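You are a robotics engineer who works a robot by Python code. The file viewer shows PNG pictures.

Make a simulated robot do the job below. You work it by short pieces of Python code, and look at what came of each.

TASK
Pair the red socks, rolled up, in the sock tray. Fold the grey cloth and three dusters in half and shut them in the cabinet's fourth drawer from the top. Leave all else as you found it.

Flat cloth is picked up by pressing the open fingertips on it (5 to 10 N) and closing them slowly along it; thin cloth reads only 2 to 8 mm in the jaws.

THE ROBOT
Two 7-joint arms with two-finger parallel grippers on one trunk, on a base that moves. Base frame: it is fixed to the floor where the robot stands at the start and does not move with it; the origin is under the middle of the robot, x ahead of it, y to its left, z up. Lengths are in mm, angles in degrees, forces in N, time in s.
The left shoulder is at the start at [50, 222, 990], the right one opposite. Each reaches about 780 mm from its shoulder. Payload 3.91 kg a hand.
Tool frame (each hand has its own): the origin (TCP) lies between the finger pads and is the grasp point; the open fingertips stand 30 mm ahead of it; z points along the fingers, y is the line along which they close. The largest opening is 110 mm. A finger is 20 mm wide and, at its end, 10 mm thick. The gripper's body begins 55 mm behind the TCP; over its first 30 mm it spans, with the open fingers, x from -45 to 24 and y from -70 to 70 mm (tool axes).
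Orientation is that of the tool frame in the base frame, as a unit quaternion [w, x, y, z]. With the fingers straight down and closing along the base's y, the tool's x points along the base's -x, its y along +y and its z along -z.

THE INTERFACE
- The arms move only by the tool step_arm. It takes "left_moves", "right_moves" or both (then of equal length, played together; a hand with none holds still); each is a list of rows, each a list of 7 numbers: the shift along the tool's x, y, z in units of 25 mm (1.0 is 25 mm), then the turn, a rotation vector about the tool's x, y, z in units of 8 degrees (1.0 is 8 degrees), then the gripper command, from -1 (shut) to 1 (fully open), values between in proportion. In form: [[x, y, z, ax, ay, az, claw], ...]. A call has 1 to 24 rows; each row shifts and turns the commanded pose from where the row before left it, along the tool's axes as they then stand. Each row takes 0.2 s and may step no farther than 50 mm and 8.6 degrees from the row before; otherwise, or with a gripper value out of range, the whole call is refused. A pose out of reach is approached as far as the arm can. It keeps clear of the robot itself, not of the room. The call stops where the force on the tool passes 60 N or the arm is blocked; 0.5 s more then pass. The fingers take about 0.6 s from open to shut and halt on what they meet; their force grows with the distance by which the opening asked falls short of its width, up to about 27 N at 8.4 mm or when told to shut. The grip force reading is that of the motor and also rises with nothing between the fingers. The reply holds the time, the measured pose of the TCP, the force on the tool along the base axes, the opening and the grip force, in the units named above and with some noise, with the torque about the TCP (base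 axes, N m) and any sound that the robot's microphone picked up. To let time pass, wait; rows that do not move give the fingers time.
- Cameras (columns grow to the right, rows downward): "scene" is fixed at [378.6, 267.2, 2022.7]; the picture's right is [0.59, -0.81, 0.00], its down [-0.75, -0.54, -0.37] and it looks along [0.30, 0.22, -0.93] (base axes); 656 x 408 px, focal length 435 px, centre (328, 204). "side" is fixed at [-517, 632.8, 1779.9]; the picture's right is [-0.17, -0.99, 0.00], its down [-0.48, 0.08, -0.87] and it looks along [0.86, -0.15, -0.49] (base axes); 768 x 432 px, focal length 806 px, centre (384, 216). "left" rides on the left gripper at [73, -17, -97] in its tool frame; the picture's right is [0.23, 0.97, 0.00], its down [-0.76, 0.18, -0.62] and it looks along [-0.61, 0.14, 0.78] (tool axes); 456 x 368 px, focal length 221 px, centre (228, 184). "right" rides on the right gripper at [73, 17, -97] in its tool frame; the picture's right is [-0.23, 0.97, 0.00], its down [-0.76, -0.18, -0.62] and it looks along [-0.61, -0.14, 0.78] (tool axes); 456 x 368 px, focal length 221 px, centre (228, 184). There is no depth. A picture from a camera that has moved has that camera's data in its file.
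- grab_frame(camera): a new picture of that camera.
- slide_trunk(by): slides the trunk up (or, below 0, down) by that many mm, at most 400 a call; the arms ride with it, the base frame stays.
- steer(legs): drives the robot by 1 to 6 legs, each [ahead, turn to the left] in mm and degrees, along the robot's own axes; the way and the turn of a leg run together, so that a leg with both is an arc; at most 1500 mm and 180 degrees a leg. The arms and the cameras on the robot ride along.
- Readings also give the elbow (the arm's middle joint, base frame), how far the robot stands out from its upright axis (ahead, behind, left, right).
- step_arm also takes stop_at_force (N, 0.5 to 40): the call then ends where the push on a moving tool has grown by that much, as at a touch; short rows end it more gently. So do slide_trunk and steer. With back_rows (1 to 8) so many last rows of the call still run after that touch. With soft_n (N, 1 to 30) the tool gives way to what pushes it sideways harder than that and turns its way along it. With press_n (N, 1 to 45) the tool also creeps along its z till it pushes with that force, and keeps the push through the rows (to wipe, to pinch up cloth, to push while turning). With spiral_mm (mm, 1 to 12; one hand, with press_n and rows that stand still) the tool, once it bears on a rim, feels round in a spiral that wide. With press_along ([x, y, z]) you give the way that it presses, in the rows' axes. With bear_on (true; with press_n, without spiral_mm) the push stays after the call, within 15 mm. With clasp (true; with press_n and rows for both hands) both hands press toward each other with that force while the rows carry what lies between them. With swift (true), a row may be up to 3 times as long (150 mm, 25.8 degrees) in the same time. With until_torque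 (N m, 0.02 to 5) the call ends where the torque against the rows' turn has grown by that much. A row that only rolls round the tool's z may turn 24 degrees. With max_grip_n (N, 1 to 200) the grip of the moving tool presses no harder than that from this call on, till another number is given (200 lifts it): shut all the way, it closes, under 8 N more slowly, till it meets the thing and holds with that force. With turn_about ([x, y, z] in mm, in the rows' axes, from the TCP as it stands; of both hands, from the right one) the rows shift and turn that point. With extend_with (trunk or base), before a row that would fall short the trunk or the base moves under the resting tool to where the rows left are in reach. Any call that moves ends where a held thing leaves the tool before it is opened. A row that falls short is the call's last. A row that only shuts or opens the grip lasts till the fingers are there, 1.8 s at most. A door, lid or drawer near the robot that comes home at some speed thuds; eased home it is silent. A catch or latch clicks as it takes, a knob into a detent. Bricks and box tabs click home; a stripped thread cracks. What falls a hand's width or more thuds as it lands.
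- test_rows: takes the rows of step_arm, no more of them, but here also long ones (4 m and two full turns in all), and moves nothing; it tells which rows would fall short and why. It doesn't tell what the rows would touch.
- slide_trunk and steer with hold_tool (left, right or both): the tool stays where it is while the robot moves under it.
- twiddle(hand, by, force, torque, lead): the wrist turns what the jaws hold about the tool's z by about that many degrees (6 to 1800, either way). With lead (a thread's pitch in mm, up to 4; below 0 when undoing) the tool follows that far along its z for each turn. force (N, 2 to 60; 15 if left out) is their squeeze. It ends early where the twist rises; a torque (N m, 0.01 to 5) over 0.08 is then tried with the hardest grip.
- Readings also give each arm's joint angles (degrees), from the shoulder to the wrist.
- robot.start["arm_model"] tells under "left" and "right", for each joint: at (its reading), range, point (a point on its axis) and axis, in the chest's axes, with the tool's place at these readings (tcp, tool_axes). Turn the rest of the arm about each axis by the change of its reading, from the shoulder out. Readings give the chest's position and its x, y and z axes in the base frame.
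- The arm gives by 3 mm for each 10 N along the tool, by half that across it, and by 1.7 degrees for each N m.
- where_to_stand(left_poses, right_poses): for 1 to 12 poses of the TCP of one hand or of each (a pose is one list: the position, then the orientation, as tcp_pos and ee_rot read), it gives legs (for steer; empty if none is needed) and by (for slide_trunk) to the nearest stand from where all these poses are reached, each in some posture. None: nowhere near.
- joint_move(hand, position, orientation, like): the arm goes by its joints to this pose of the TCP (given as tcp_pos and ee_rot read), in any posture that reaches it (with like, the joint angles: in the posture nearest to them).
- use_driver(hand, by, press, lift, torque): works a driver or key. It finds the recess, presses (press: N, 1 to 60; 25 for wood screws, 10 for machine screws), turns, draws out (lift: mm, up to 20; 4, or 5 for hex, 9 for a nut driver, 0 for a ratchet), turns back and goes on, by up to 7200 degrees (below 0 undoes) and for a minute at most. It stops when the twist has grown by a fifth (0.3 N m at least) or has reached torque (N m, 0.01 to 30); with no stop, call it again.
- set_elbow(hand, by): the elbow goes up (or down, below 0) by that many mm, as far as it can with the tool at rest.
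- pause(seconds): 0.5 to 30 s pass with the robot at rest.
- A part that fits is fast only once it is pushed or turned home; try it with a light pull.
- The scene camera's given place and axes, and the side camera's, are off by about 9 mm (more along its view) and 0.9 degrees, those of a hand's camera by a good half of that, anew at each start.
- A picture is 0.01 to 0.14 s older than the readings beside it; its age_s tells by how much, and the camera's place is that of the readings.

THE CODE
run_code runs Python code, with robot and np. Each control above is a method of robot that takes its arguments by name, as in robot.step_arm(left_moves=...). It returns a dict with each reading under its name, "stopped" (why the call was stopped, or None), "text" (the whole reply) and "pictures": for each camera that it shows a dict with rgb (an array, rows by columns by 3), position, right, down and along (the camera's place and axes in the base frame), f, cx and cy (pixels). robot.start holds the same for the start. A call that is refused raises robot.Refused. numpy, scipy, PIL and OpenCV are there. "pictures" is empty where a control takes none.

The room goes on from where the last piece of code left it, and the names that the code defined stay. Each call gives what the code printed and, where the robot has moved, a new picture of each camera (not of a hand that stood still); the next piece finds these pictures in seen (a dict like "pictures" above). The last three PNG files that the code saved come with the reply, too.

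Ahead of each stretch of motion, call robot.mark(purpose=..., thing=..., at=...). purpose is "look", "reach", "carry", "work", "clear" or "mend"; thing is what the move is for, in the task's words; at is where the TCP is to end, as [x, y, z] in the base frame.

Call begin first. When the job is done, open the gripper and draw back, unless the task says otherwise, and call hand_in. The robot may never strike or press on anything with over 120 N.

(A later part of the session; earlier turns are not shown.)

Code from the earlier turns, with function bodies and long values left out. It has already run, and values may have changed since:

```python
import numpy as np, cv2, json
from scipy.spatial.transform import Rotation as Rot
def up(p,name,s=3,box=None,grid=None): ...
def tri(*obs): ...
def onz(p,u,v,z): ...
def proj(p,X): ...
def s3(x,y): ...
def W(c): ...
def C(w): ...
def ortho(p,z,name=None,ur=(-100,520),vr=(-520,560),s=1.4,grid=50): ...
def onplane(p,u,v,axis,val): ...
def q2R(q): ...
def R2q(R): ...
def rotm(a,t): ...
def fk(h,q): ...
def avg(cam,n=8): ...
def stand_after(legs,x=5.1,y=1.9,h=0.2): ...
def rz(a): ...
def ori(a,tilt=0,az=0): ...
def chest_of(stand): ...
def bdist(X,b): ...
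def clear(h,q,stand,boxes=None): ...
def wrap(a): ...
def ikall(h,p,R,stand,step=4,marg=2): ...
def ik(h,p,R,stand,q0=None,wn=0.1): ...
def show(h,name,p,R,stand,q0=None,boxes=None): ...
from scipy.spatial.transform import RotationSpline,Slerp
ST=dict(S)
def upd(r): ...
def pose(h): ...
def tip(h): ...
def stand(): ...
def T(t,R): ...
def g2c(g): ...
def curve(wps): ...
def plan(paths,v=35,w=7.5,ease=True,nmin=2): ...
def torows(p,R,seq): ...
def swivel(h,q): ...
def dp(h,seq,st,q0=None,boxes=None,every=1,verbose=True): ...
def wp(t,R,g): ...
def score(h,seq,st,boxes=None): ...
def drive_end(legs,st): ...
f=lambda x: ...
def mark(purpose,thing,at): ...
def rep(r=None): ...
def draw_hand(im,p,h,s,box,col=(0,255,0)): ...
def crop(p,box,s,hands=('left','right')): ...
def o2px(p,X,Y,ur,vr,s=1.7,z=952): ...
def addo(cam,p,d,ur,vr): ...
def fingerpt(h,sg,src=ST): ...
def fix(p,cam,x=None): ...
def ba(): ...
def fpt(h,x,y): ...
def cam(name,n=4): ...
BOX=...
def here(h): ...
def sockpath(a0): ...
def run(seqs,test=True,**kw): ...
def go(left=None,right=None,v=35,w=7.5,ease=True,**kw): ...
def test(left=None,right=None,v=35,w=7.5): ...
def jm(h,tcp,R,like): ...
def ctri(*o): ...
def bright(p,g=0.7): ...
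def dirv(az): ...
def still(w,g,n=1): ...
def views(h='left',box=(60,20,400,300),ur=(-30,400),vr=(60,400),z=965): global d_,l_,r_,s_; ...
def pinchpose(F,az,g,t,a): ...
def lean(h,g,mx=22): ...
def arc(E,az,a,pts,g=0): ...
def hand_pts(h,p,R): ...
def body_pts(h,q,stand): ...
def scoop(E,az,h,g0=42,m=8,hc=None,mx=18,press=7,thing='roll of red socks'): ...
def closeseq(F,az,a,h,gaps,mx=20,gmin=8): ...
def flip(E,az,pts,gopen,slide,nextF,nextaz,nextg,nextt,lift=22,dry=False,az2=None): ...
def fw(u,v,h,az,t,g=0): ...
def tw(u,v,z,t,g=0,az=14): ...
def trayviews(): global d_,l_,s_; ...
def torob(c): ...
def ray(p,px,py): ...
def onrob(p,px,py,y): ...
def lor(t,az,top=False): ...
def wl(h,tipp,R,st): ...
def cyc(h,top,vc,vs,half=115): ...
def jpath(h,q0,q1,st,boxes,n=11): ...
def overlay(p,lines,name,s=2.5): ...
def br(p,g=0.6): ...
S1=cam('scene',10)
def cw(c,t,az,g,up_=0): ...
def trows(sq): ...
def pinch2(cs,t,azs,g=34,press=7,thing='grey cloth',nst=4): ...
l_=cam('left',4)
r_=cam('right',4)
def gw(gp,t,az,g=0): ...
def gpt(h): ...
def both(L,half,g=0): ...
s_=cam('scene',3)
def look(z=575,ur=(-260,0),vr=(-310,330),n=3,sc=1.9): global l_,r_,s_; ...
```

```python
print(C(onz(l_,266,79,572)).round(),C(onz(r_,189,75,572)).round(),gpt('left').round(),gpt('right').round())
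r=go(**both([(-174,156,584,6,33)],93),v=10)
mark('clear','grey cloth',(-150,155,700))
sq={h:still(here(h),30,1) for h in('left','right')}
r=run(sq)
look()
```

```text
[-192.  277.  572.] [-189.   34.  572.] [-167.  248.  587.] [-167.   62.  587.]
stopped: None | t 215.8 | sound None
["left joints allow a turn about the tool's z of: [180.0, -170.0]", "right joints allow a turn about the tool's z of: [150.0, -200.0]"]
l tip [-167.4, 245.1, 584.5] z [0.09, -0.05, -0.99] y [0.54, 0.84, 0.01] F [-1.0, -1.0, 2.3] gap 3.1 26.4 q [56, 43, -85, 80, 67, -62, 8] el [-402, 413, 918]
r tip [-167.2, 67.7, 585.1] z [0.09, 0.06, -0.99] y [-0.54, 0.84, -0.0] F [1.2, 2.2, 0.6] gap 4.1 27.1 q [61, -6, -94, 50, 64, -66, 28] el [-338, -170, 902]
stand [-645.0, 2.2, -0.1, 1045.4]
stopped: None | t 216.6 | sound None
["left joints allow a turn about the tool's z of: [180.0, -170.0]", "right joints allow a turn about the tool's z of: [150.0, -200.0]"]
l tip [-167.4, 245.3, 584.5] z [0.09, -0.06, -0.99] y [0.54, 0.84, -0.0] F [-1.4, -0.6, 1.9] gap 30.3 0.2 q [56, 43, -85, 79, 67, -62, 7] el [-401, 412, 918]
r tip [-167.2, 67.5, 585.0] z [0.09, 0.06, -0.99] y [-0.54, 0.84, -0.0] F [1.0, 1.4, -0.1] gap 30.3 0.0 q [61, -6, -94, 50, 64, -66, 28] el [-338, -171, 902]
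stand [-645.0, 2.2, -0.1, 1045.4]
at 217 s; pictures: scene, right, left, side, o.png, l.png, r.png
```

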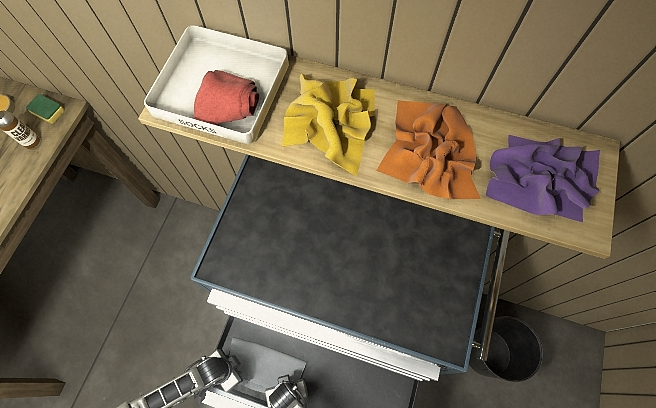

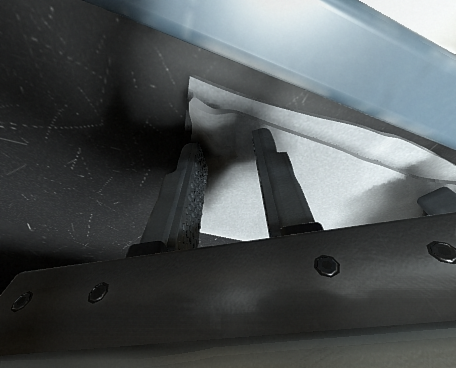

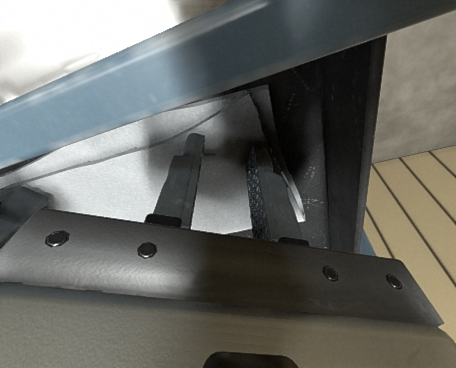

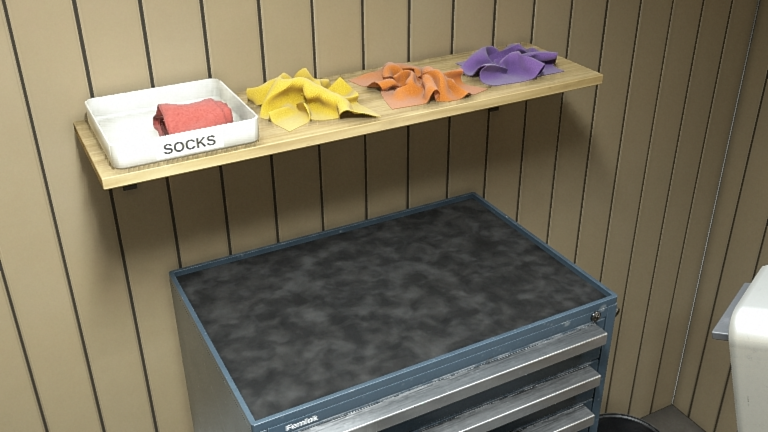

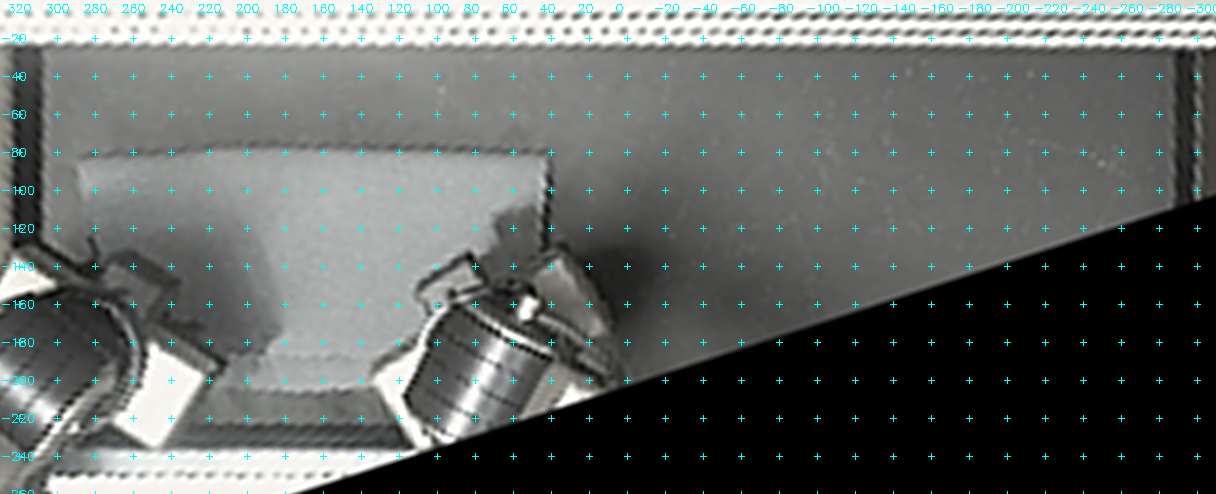

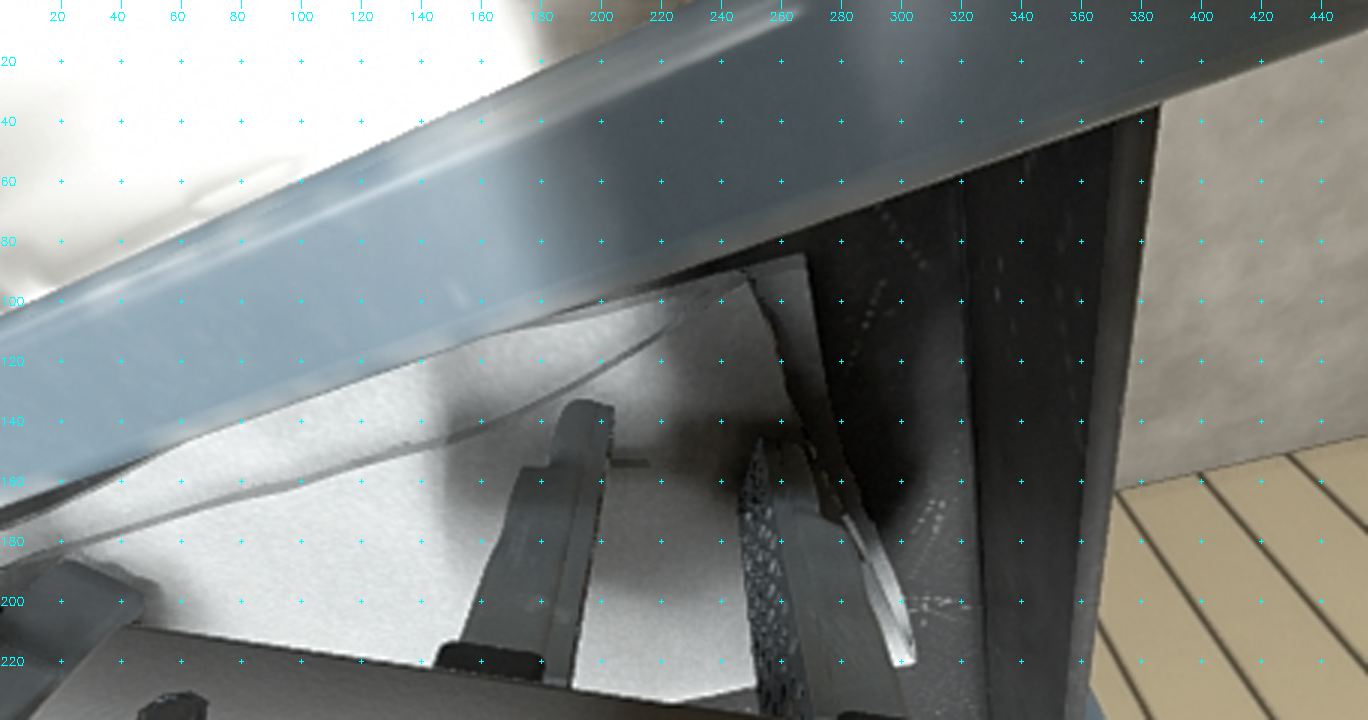

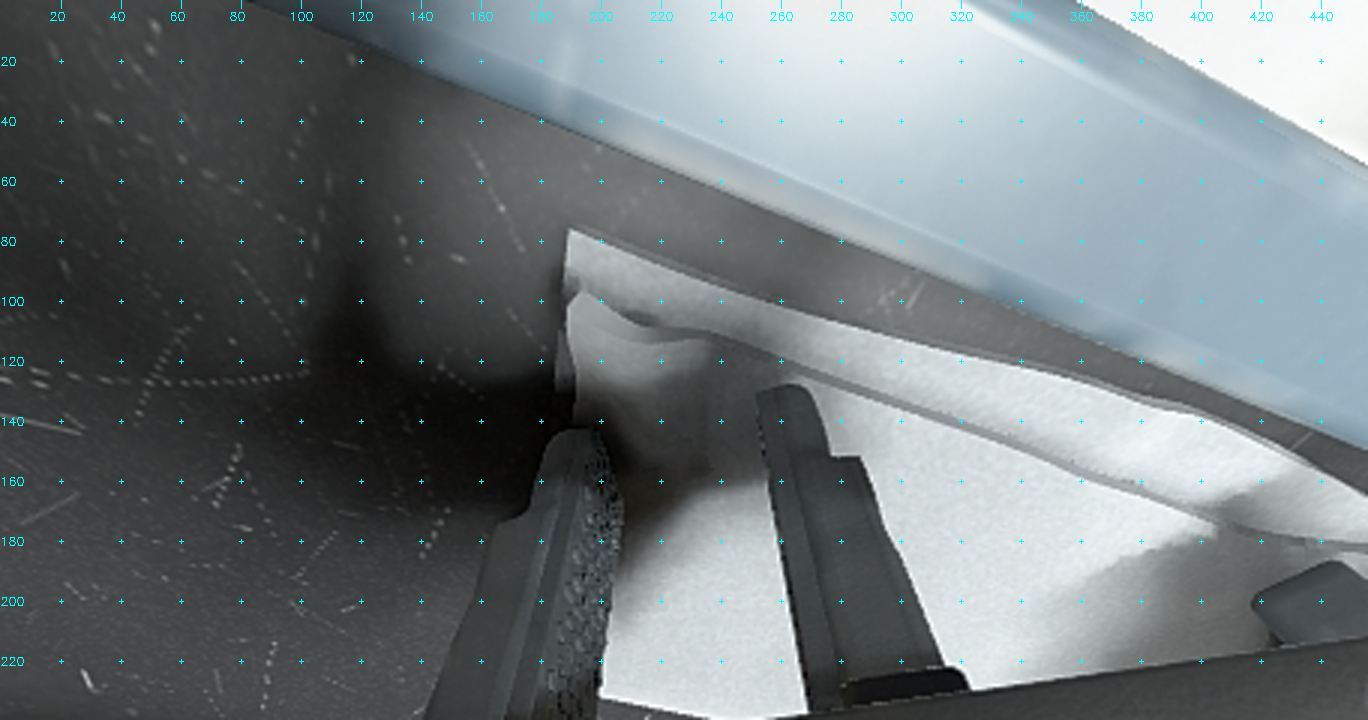

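```python
mark('clear','grey cloth',(-150,140,800))
P_=both([(-170,156,640,8,33,93),(-150,125,830,24,30,92),(-125,60,1020,42,27,88),(-105,14,1140,52,25,85)],90,g=33)
r=go(**P_,v=44,w=8)
if r and not r['stopped']:
    mark('reach','yellow duster',(250,92,1320))
    r=robot.slide_trunk(by=193);rep(r);print(r['stands out'],r['trunk travel left (down, up)'])
    s_=cam('scene',4);ortho(br(s_,.8),577,'o.png',(-260,0),(-20,330),3.5,grid=20)
```

```text
stopped: None | t 220.1 | sound None
["left joints allow a turn about the tool's z of: [210.0, -140.0]", "right joints allow a turn about the tool's z of: [150.0, -210.0]"]
l tip [-103.0, 97.2, 1146.6] z [0.71, -0.34, -0.61] y [0.43, 0.9, -0.0] F [-0.6, 0.6, 3.1] gap 33.3 0.0 q [103, 36, -60, 98, 74, -84, 36] el [-353, 385, 1112]
r tip [-98.6, -68.4, 1147.0] z [0.71, 0.33, -0.62] y [-0.42, 0.91, 0.0] F [3.6, 1.3, -1.8] gap 33.3 0.0 q [105, 32, -62, 96, 74, -84, 38] el [-345, -363, 1121]
stand [-645.0, 2.2, -0.1, 1044.7]
stopped: None | t 222.9 | sound None
l tip [-102.6, 97.0, 1338.5] z [0.71, -0.34, -0.61] y [0.43, 0.9, -0.0] F [0.6, 0.2, 2.4] gap 33.3 0.1 q [104, 36, -61, 98, 75, -84, 36] el [-354, 387, 1305]
r tip [-97.5, -67.9, 1338.5] z [0.71, 0.33, -0.62] y [-0.42, 0.91, 0.0] F [2.2, -0.2, 0.3] gap 33.3 0.0 q [106, 32, -64, 96, 74, -83, 39] el [-346, -364, 1316]
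stand [-644.8, 2.2, -0.1, 1236.5]
[560.0, 290.0, 460.0, 440.0] [-480.0, 3.0]
at 223 s; pictures: scene, right, left, side, o.png
```

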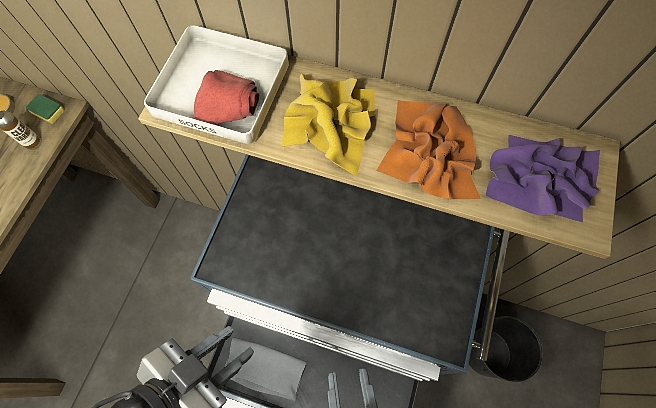

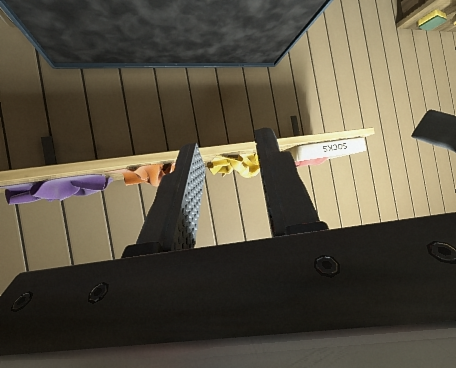

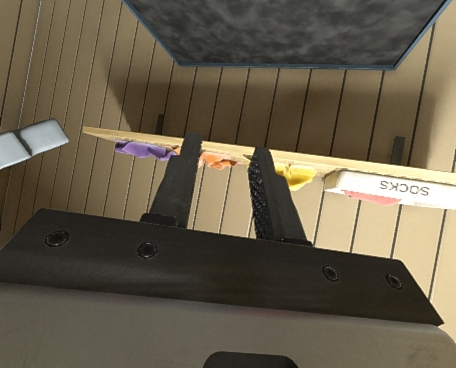

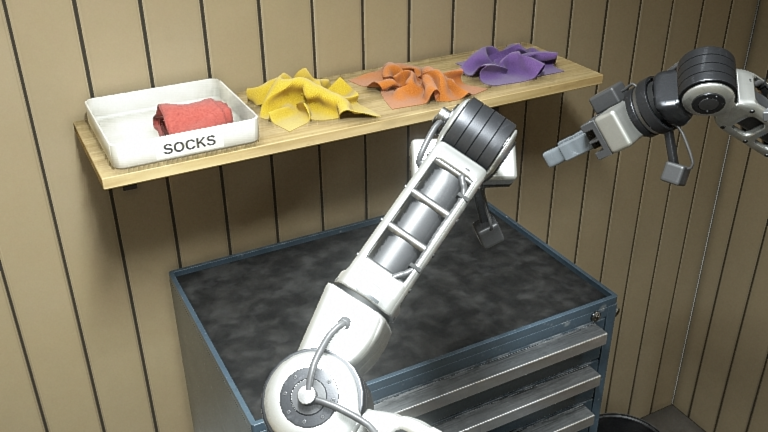

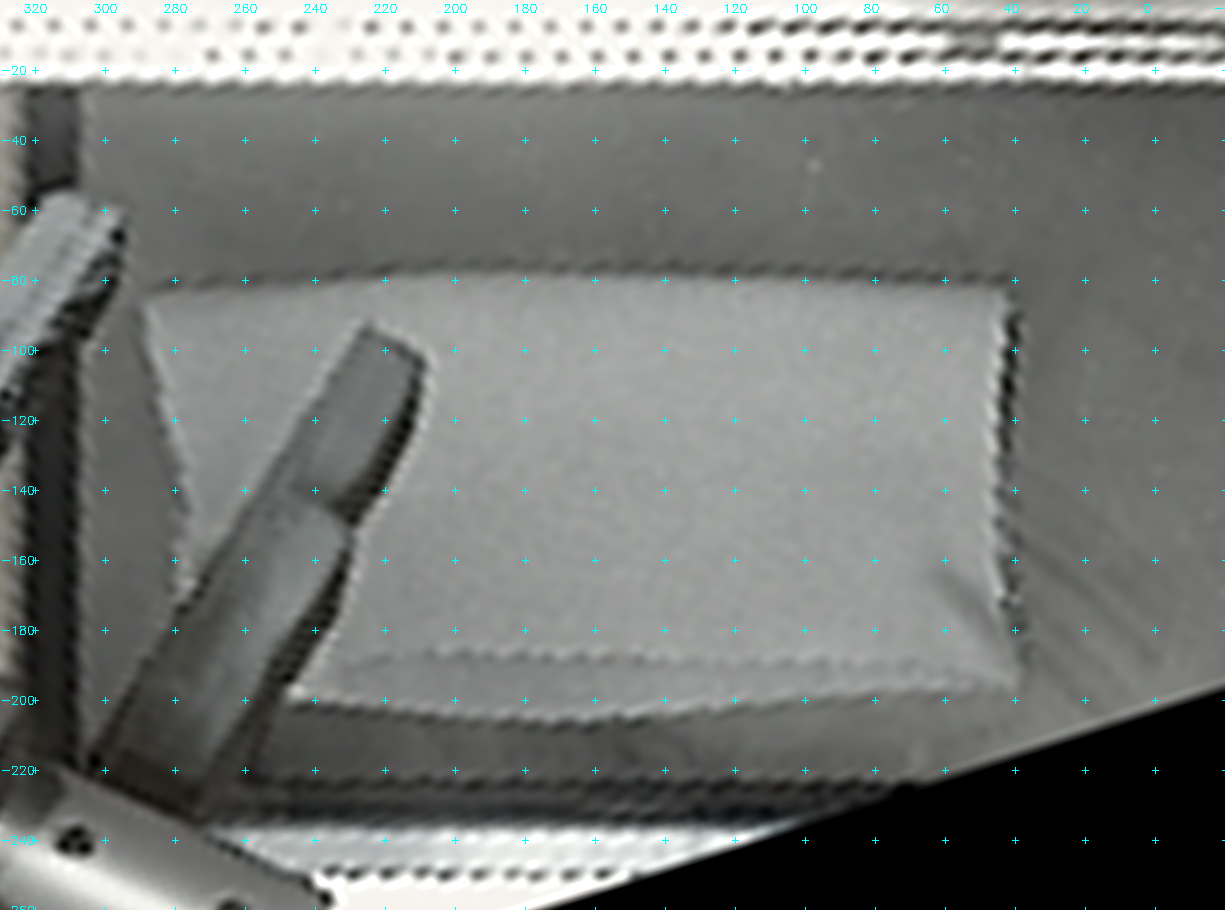

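```python
st=stand()
def probe(h,y,z,t=30):
    s=1 if h=='left' else -1
    R1=lor(20,-s*20);R2=ori(90,t,180)
    pre=plan({h:[here(h),wp((st[0]+400,st[1]+y,900),R1,0),wp((st[0]+200,st[1]+y,z),R2,0)]},v=110,w=16)[h]
    xs=np.arange(190,30,-10)
    seq=(pre+[wp((st[0]+x,st[1]+y,z),R2,0) for x in xs])[:24]
    print(h,y,z,len(pre),robot.test_rows(**{h+'_moves':torows(*pose(h),seq)})['text'][:260])
    print('   row->x',{len(pre)+1+i:int(x) for i,x in enumerate(xs) if len(pre)+i<24 and i%3==0})
for y,z in ((-130,640),(-130,580),(-180,640),(-220,640),(-60,640)):
    probe('right',y,z)
```

```text
right -130 640 9 right hand would fall short: row 13, 14, 15, 16, 17, 18, 19, 20, 21, 22, 23, 24 (row 13: the arm would meet the robot's body; short by 5.0 mm and 0.0 degrees; no clear posture reaches the last pose from here; it does with the base -100.0 mm ahead and 0.0 to th
   row->x {10: 190, 13: 160, 16: 130, 19: 100, 22: 70}
right -130 580 9 right hand would fall short: row 13, 14, 15, 16, 17, 18, 19, 20, 21, 22, 23, 24 (row 13: the arm would meet the robot's body; short by 11.0 mm and 0.0 degrees; no clear posture reaches the last pose from here; it does with the base -200.0 mm ahead and 0.0 to t
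   row->x {10: 190, 13: 160, 16: 130, 19: 100, 22: 70}
right -180 640 9 right hand would fall short: row 13, 14, 15, 16, 17, 18, 19, 20, 21, 22, 23, 24 (row 13: the arm would meet the robot's body; short by 5.0 mm and 0.0 degrees; no clear posture reaches the last pose from here; it does with the base -100.0 mm ahead and 0.0 to th
   row->x {10: 190, 13: 160, 16: 130, 19: 100, 22: 70}
right -220 640 9 right hand would fall short: row 15, 16, 17, 18, 19, 20, 21, 22, 23, 24 (row 15: the arm would meet the robot's body; short by 10.0 mm and 0.0 degrees; no clear posture reaches the last pose from here; it does with the base -100.0 mm ahead and 0.0 to the left;
   row->x {10: 190, 13: 160, 16: 130, 19: 100, 22: 70}
right -60 640 9 right hand would fall short: row 13, 14, 15, 16, 17, 18, 19, 20, 21, 22, 23, 24 (row 13: the arm would meet the robot's body; short by 5.0 mm and 0.0 degrees; no clear posture reaches the last pose from here; it does with the base -100.0 mm ahead and 0.0 to th
   row->x {10: 190, 13: 160, 16: 130, 19: 100, 22: 70}
at 223 s; pictures: scene, side
```

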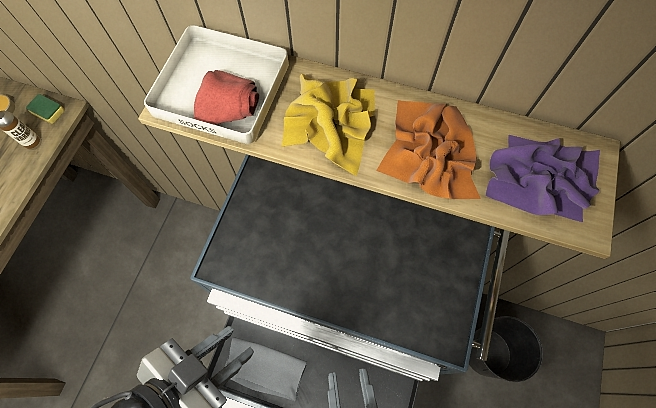

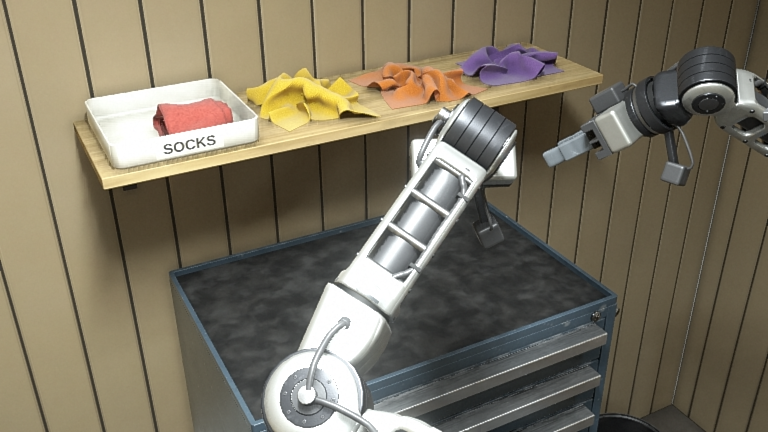

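```python
import re
def probe2(h,p0,d,R2,n=14,step=8):
    s=1 if h=='left' else -1
    R1=Slerp([0,1],Rot.from_matrix([pose(h)[1],R2]))(.55).as_matrix()
    B=np.array([st[0],st[1],0]);p0=np.array(p0,float);d=np.array(d,float)
    pre=plan({h:[here(h),wp(B+[400,p0[1],900],R1,0),wp(B+p0,R2,0)]},v=130,w=22,ease=False)[h]
    seq=(pre+[wp(B+p0+d*step*(i+1),R2,0) for i in range(n)])[:24]
    t=robot.test_rows(**{h+'_moves':torows(*pose(h),seq)})['text']
    m=re.search(r'\(row (\d+): ([^;]*); short by ([\d.]+)',t)
    if m:
        k=int(m.group(1))-len(pre);print(p0,'blocked at',(p0+d*(step*k-float(m.group(3)))).round(),m.group(2),k)
    else: print(p0,t[:80],len(pre))
for z in (720,640,580,520):
    probe2('right',(200,-130,z),(-1,0,0),ori(90,45,180))
    probe2('right',(200,-130,z),(-1,0,0),ori(180,40,180))
probe2('right',(200,0,640),(-1,0,0),ori(90,45,180))
probe2('right',(40,-290,640),(0,1,0),ori(180,45,90))
probe2('right',(40,-290,560),(0,1,0),ori(180,45,90))
```

```text
[ 200. -130.  720.] blocked at [ 163. -130.  720.] the arm would meet the robot's body 5
[ 200. -130.  720.] blocked at [ 176. -130.  720.] the arm would meet the robot's body 4
[ 200. -130.  640.] blocked at [ 163. -130.  640.] the arm would meet the robot's body 5
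[ 200. -130.  640.] blocked at [ 176. -130.  640.] the arm would meet the robot's body 4
[ 200. -130.  580.] blocked at [ 209. -130.  580.] the arm is stretched 0
[ 200. -130.  580.] blocked at [ 176. -130.  580.] the arm would meet the robot's body 4
[ 200. -130.  520.] blocked at [ 272. -130.  520.] the arm is stretched 0
[ 200. -130.  520.] blocked at [ 254. -130.  520.] the arm is stretched 0
[200.   0. 640.] blocked at [164.   0. 640.] the arm would meet the robot's body 5
[  40. -290.  640.] blocked at [  40. -198.  640.] the arm would meet the robot's body 12
[  40. -290.  560.] blocked at [  40. -198.  560.] the arm would meet the robot's body 12
at 223 s; pictures: scene, side
```

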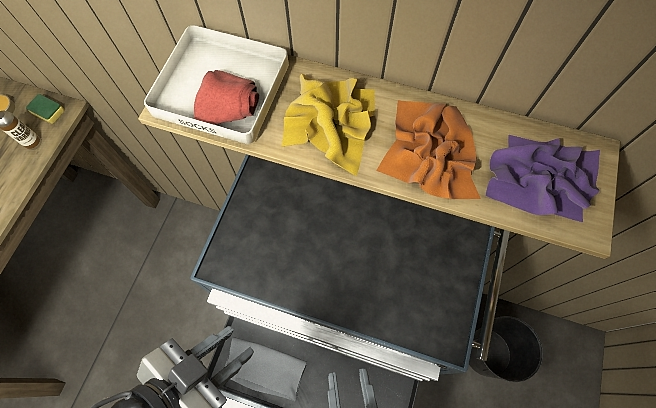

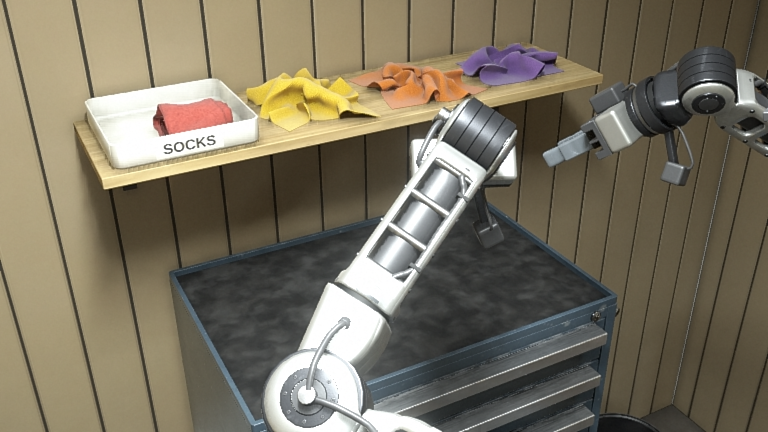

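```python
def corner_max(legs,st):
    m=-1e9;s=np.array(st[:3],float)
    for a,t in legs:
        for k in range(20):
            s=drive_end([[a/20,t/20]],s);h=np.radians(s[2])
            m=max(m,*[s[0]+x*np.cos(h)-y*np.sin(h) for x in (150,-290) for y in (185,-185)])
    return s.round(1),round(m)
legs=[[98,46],[98,-45.9],[24,0]]
print(corner_max(legs,stand()))
mark('reach','yellow duster',(250,92,1320))
r=robot.steer(legs=legs);rep(r)
l_=cam('left',4);r_=cam('right',4);s_=cam('scene',6)
ortho(s_,1290,'o.png',(200,460),(-30,230),4,grid=10)
```

```text
(array([-445.2,   76.6,    0. ]), -295)
stopped: None | t 228.4 | sound None
l tip [96.8, 176.0, 1339.5] z [0.72, -0.33, -0.61] y [0.42, 0.91, 0.0] F [1.6, -1.7, 3.0] gap 33.3 0.0 q [104, 36, -60, 98, 75, -84, 36] el [-156, 463, 1305]
r tip [102.6, 10.7, 1339.5] z [0.71, 0.34, -0.62] y [-0.43, 0.9, -0.0] F [2.4, 0.6, -0.1] gap 33.3 0.1 q [106, 32, -64, 96, 74, -83, 39] el [-143, -287, 1316]
stand [-444.6, 77.2, 0.4, 1236.5]
at 228 s; pictures: scene, right, left, side, o.png
```

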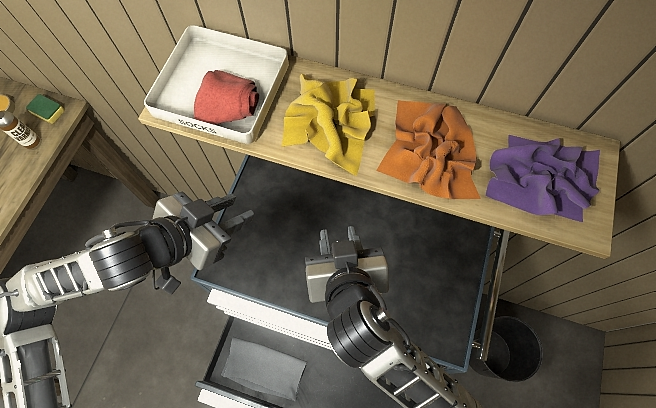

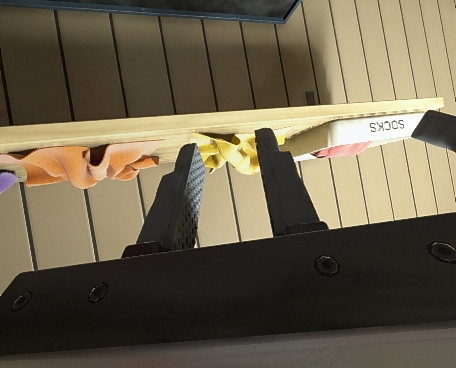

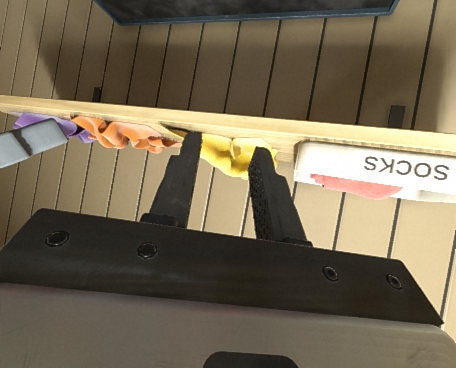

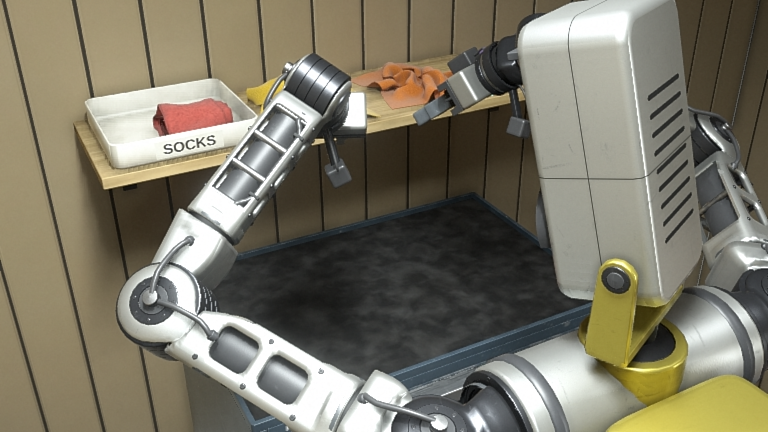

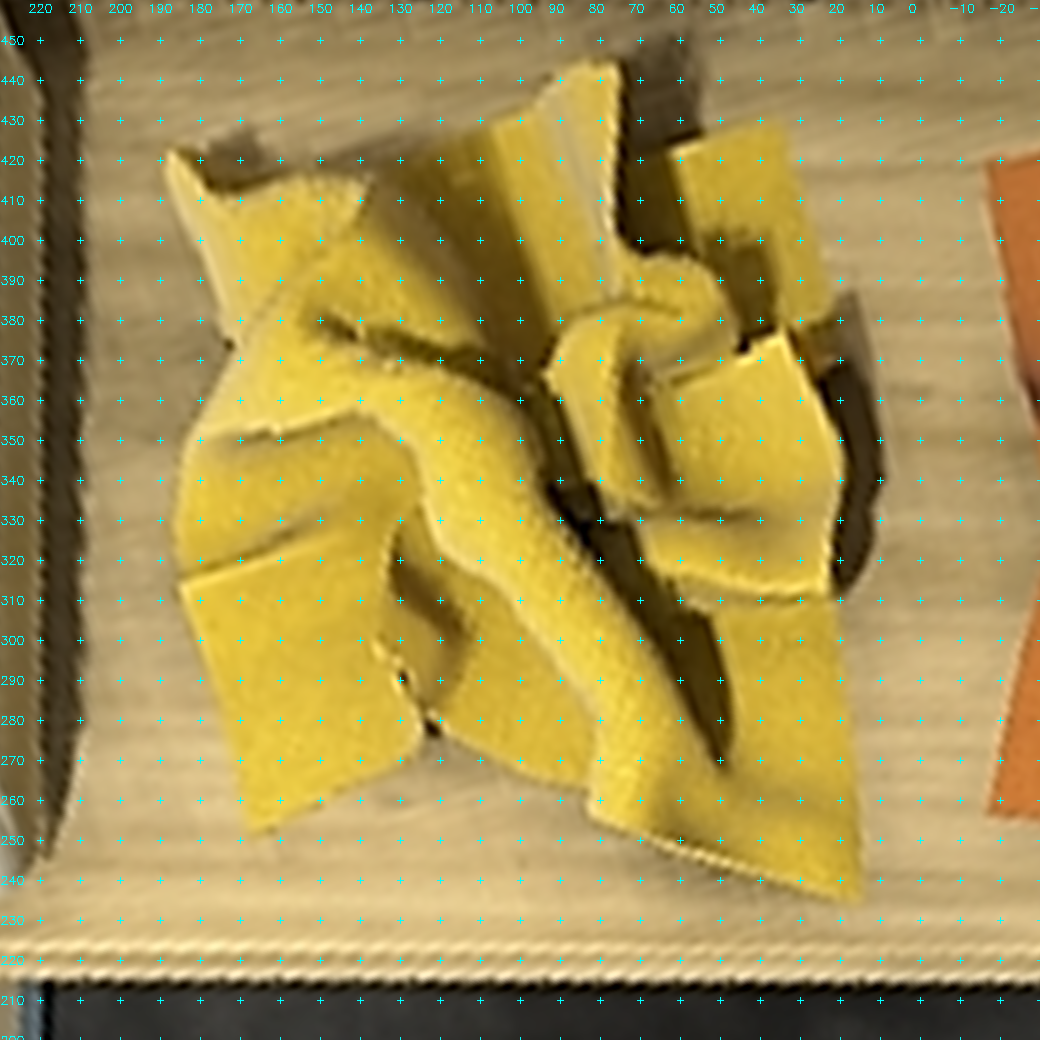

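```python
BS={k:BOX[k] for k in('shelf','trayF','trayR','wall')}
def hh(wl_,wr_):
    X,r=hand_pts('left',wl_[0],wl_[1]);Y,s=hand_pts('right',wr_[0],wr_[1])
    return round(float((np.linalg.norm(X[:,None]-Y[None],axis=2)-r[:,None]-s[None]).min()))
yL=np.r_[np.array([252,167])+29*dirv(-25)[:2],1289.5];yR=np.r_[np.array([235.5,14])+29*dirv(40)[:2],1289.5]
print(yL,yR)
for tl,al,tr,ar in ((46,-25,48,36),(46,-15,48,36),(45,-20,47,38),(44,-20,46,38)):
    a_=cw(yL,tl,al,32);b_=cw(yR,tr,ar,32)
    print(tl,al,tr,ar,'hh',hh(a_,b_))
    show('left','',a_[0],a_[1],stand(),np.array(ST['left_joint angles']),BS);show('right','',b_[0],b_[1],stand(),np.array(ST['right_joint angles']),BS)
```

```text
[ 278.28292582  154.74407041 1289.5       ] [ 257.71528885   32.64084068 1289.5       ]
46 -25 48 36 hh 43
l  [106, 0, -58, 21, 70, -70, -6] e 0 elbow [-113, 286, 1330] {'shelf': 50, 'trayF': 11, 'trayR': 12}
r  [103, 7, -59, 36, 77, -71, -8] e 0 elbow [-105, -161, 1312] {'shelf': 47}
46 -15 48 36 hh 31
l  [106, 1, -64, 27, 66, -71, 10] e 0 elbow [-112, 288, 1328] {'shelf': 50, 'trayF': 15, 'trayR': 19}
r  [103, 7, -59, 36, 77, -71, -8] e 0 elbow [-105, -161, 1312] {'shelf': 47}
45 -20 47 38 hh 39
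l  [107, -1, -61, 20, 68, -71, 0] e 0 elbow [-115, 277, 1334] {'shelf': 51, 'trayF': 12, 'trayR': 15}
r  [104, 5, -59, 31, 79, -72, -13] e 0 elbow [-106, -152, 1318] {'shelf': 49}
44 -20 46 38 hh 38
l  UNREACHABLE
r  [105, 3, -59, 27, 79, -73, -14] e 0 elbow [-108, -144, 1323] {'shelf': 50}
at 228 s; pictures: none, as the robot has not moved
```

```python
a_=cw(yL,47.5,-16,32,20);b_=cw(yR,47.5,36,32,20)
mark('reach','yellow duster',cw(yL,47.5,-16,32)[0])
def mid(h,e,dz=8):
    w=here(h);return (w[0]*.45+e[0]*.55+[0,0,dz],e[1],e[2])
r=go(left=[mid('left',a_),a_],right=[mid('right',b_),b_],v=36)
def look2(box=(100,40,360,220)):
    global s_,l_,r_
    l_=cam('left',4);r_=cam('right',4);s_=cam('scene',4)
    up(l_,'l.png',4,box=box,grid=20);up(r_,'r.png',4,box=box,grid=20)
look2();ortho(s_,1290,'o.png',(160,460),(-80,260),3,grid=20)
```

```text
stopped: None | t 230.7 | sound None
["left joints allow a turn about the tool's z of: [180.0, -160.0]", "right joints allow a turn about the tool's z of: [180.0, -160.0]"]
l tip [285.1, 153.0, 1316.8] z [0.71, -0.21, -0.67] y [0.28, 0.96, -0.0] F [0.1, -1.1, 2.8] gap 33.3 0.0 q [108, 0, -64, 24, 68, -70, 7] el [-116, 286, 1338]
r tip [263.6, 36.2, 1316.7] z [0.6, 0.43, -0.68] y [-0.59, 0.81, -0.0] F [2.1, 0.8, -0.2] gap 33.3 0.0 q [107, 4, -61, 27, 80, -72, -12] el [-110, -144, 1333]
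stand [-444.0, 77.2, 0.4, 1236.5]
at 231 s; pictures: scene, right, left, side, l.png, r.png, o.png
```

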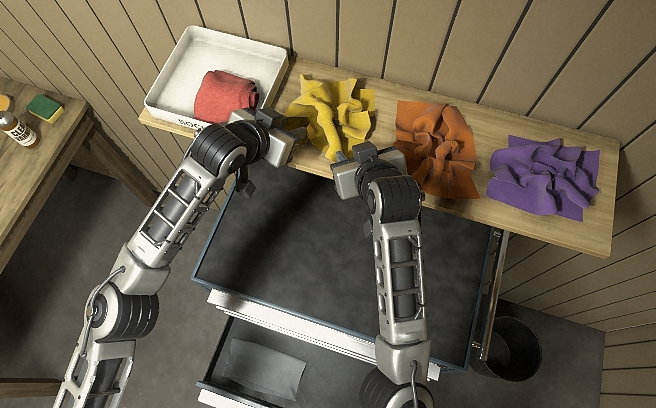

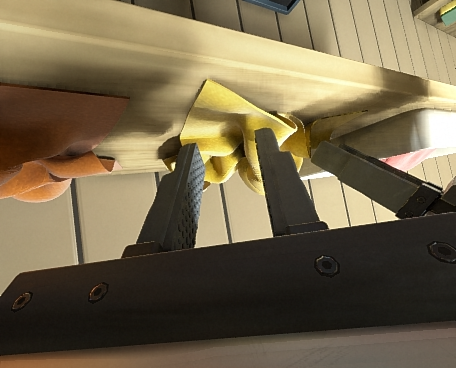

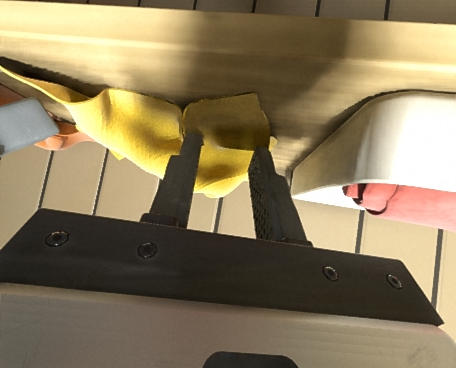

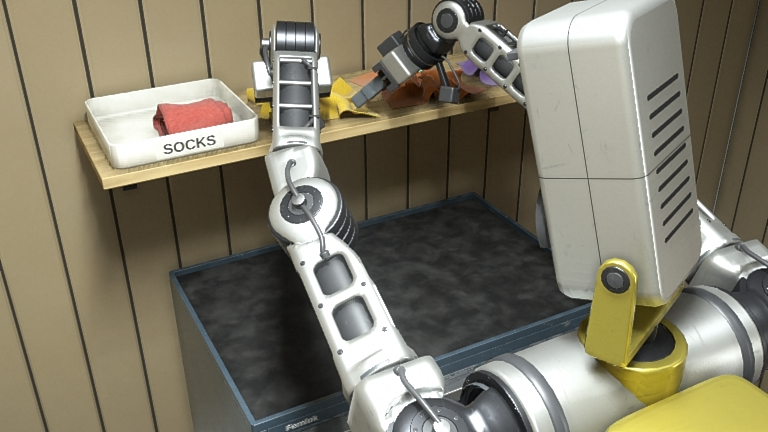

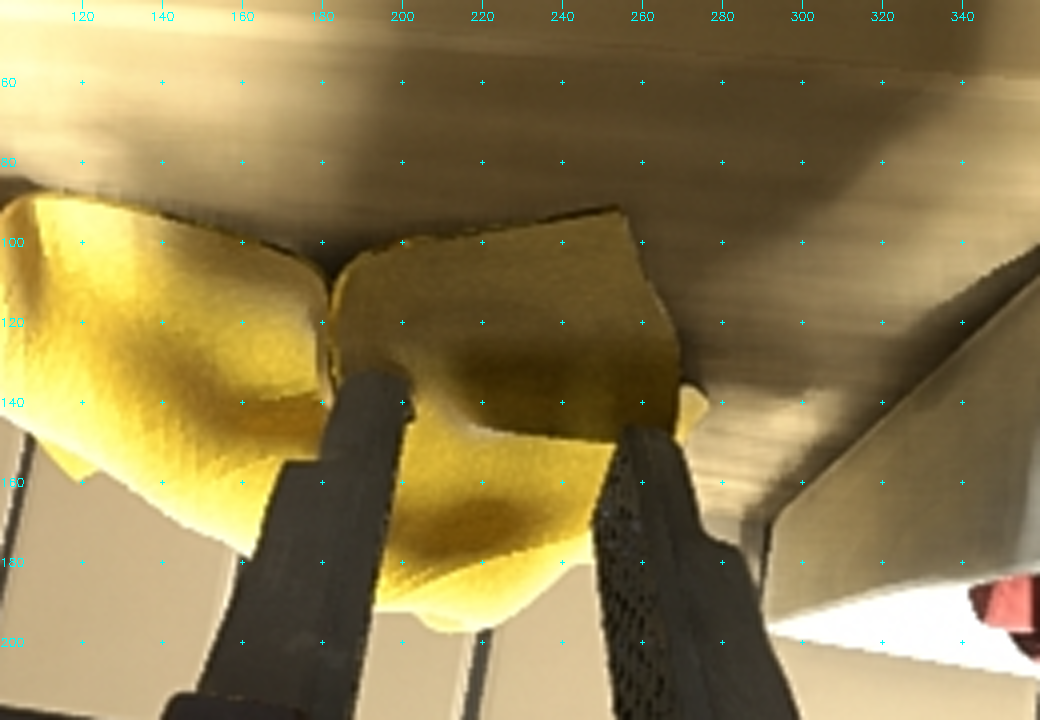

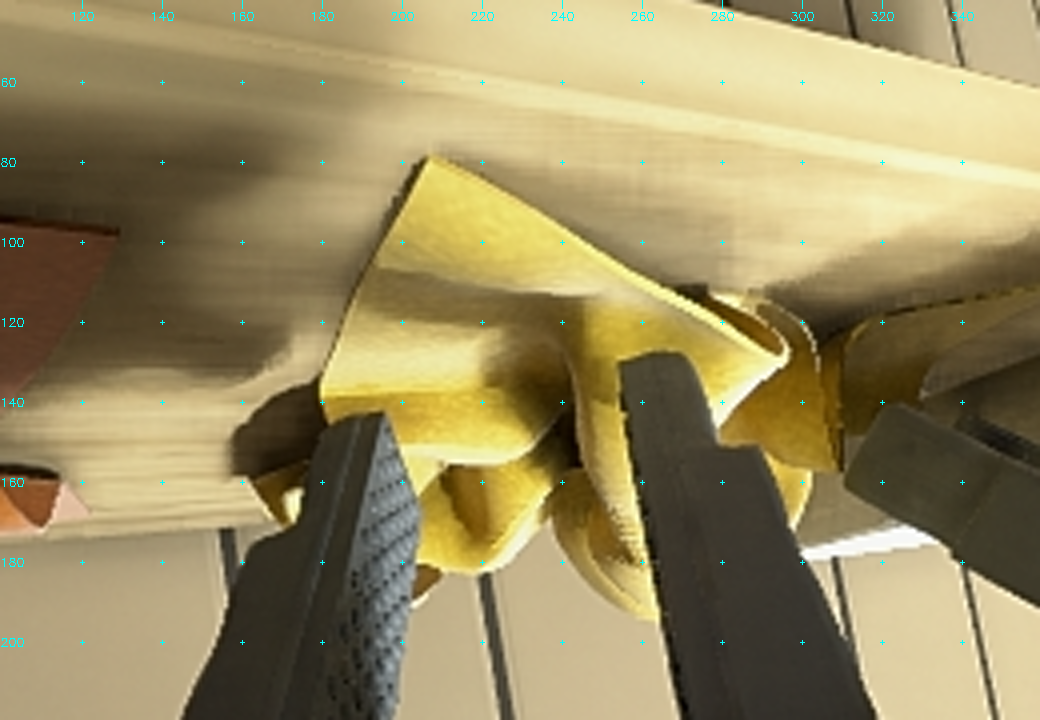

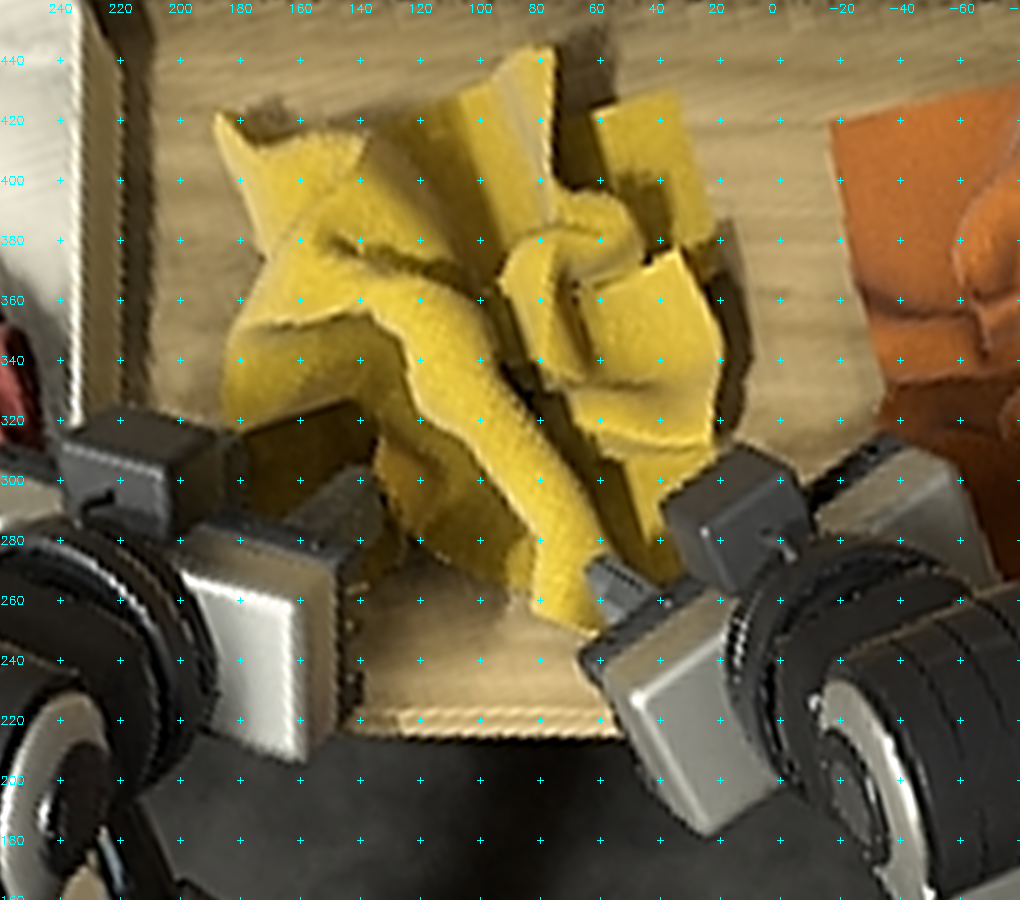

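```python
sp=lambda c:proj(S1,W(c))
print(ctri((l_,254.5,91.5),(S1,*sp((252,167,1290)))),ctri((r_,207,78),(S1,*sp((235.5,14,1290)))))
yL=np.array([277.5,153.5,1289]);yR=np.array([257,32,1289])
r=pinch2({'left':yL,'right':yR},47.5,{'left':-16,'right':36},g=32,thing='yellow duster',nst=5)
look2();ortho(s_,1290,'o.png',(160,460),(-80,260),3,grid=20);print(gpt('left'),gpt('right'))
```

```text
(array([ 252.,  167., 1291.]), [0.1, 0.1]) (array([ 235.,   14., 1291.]), [0.7, 0.7])
stopped: None | t 232.1 | sound None
["left joints allow a turn about the tool's z of: [180.0, -160.0]", "right joints allow a turn about the tool's z of: [180.0, -160.0]"]
l tip [283.5, 151.5, 1299.2] z [0.71, -0.2, -0.67] y [0.28, 0.96, 0.0] F [-1.8, 0.4, 5.2] gap 32.0 0.0 q [105, 4, -65, 33, 66, -70, 12] el [-110, 303, 1322]
r tip [260.9, 36.2, 1299.1] z [0.6, 0.44, -0.67] y [-0.59, 0.81, -0.0] F [3.4, 1.2, 2.4] gap 30.3 0.1 q [104, 7, -62, 36, 79, -71, -8] el [-106, -163, 1315]
stand [-444.7, 77.1, 0.4, 1236.6]
stopped: None | t 239.7 | sound None
["left joints allow a turn about the tool's z of: [180.0, -160.0]", "right joints allow a turn about the tool's z of: [180.0, -160.0]"]
l tip [282.6, 151.8, 1299.1] z [0.71, -0.2, -0.68] y [0.27, 0.96, 0.0] F [-0.6, -0.8, 6.8] gap 2.4 27.5 q [105, 4, -65, 32, 66, -70, 12] el [-110, 302, 1323]
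r tip [260.1, 36.9, 1299.0] z [0.6, 0.44, -0.67] y [-0.59, 0.81, -0.0] F [4.3, 0.2, 7.8] gap 3.4 3.5 q [103, 8, -61, 37, 79, -71, -7] el [-105, -165, 1313]
stand [-444.9, 77.2, 0.4, 1236.5]
[ 277.43076328  153.29712342 1293.21750626] [ 255.83125868   33.70008461 1293.02608921]
at 240 s; pictures: scene, right, left, side, l.png, r.png, o.png
```

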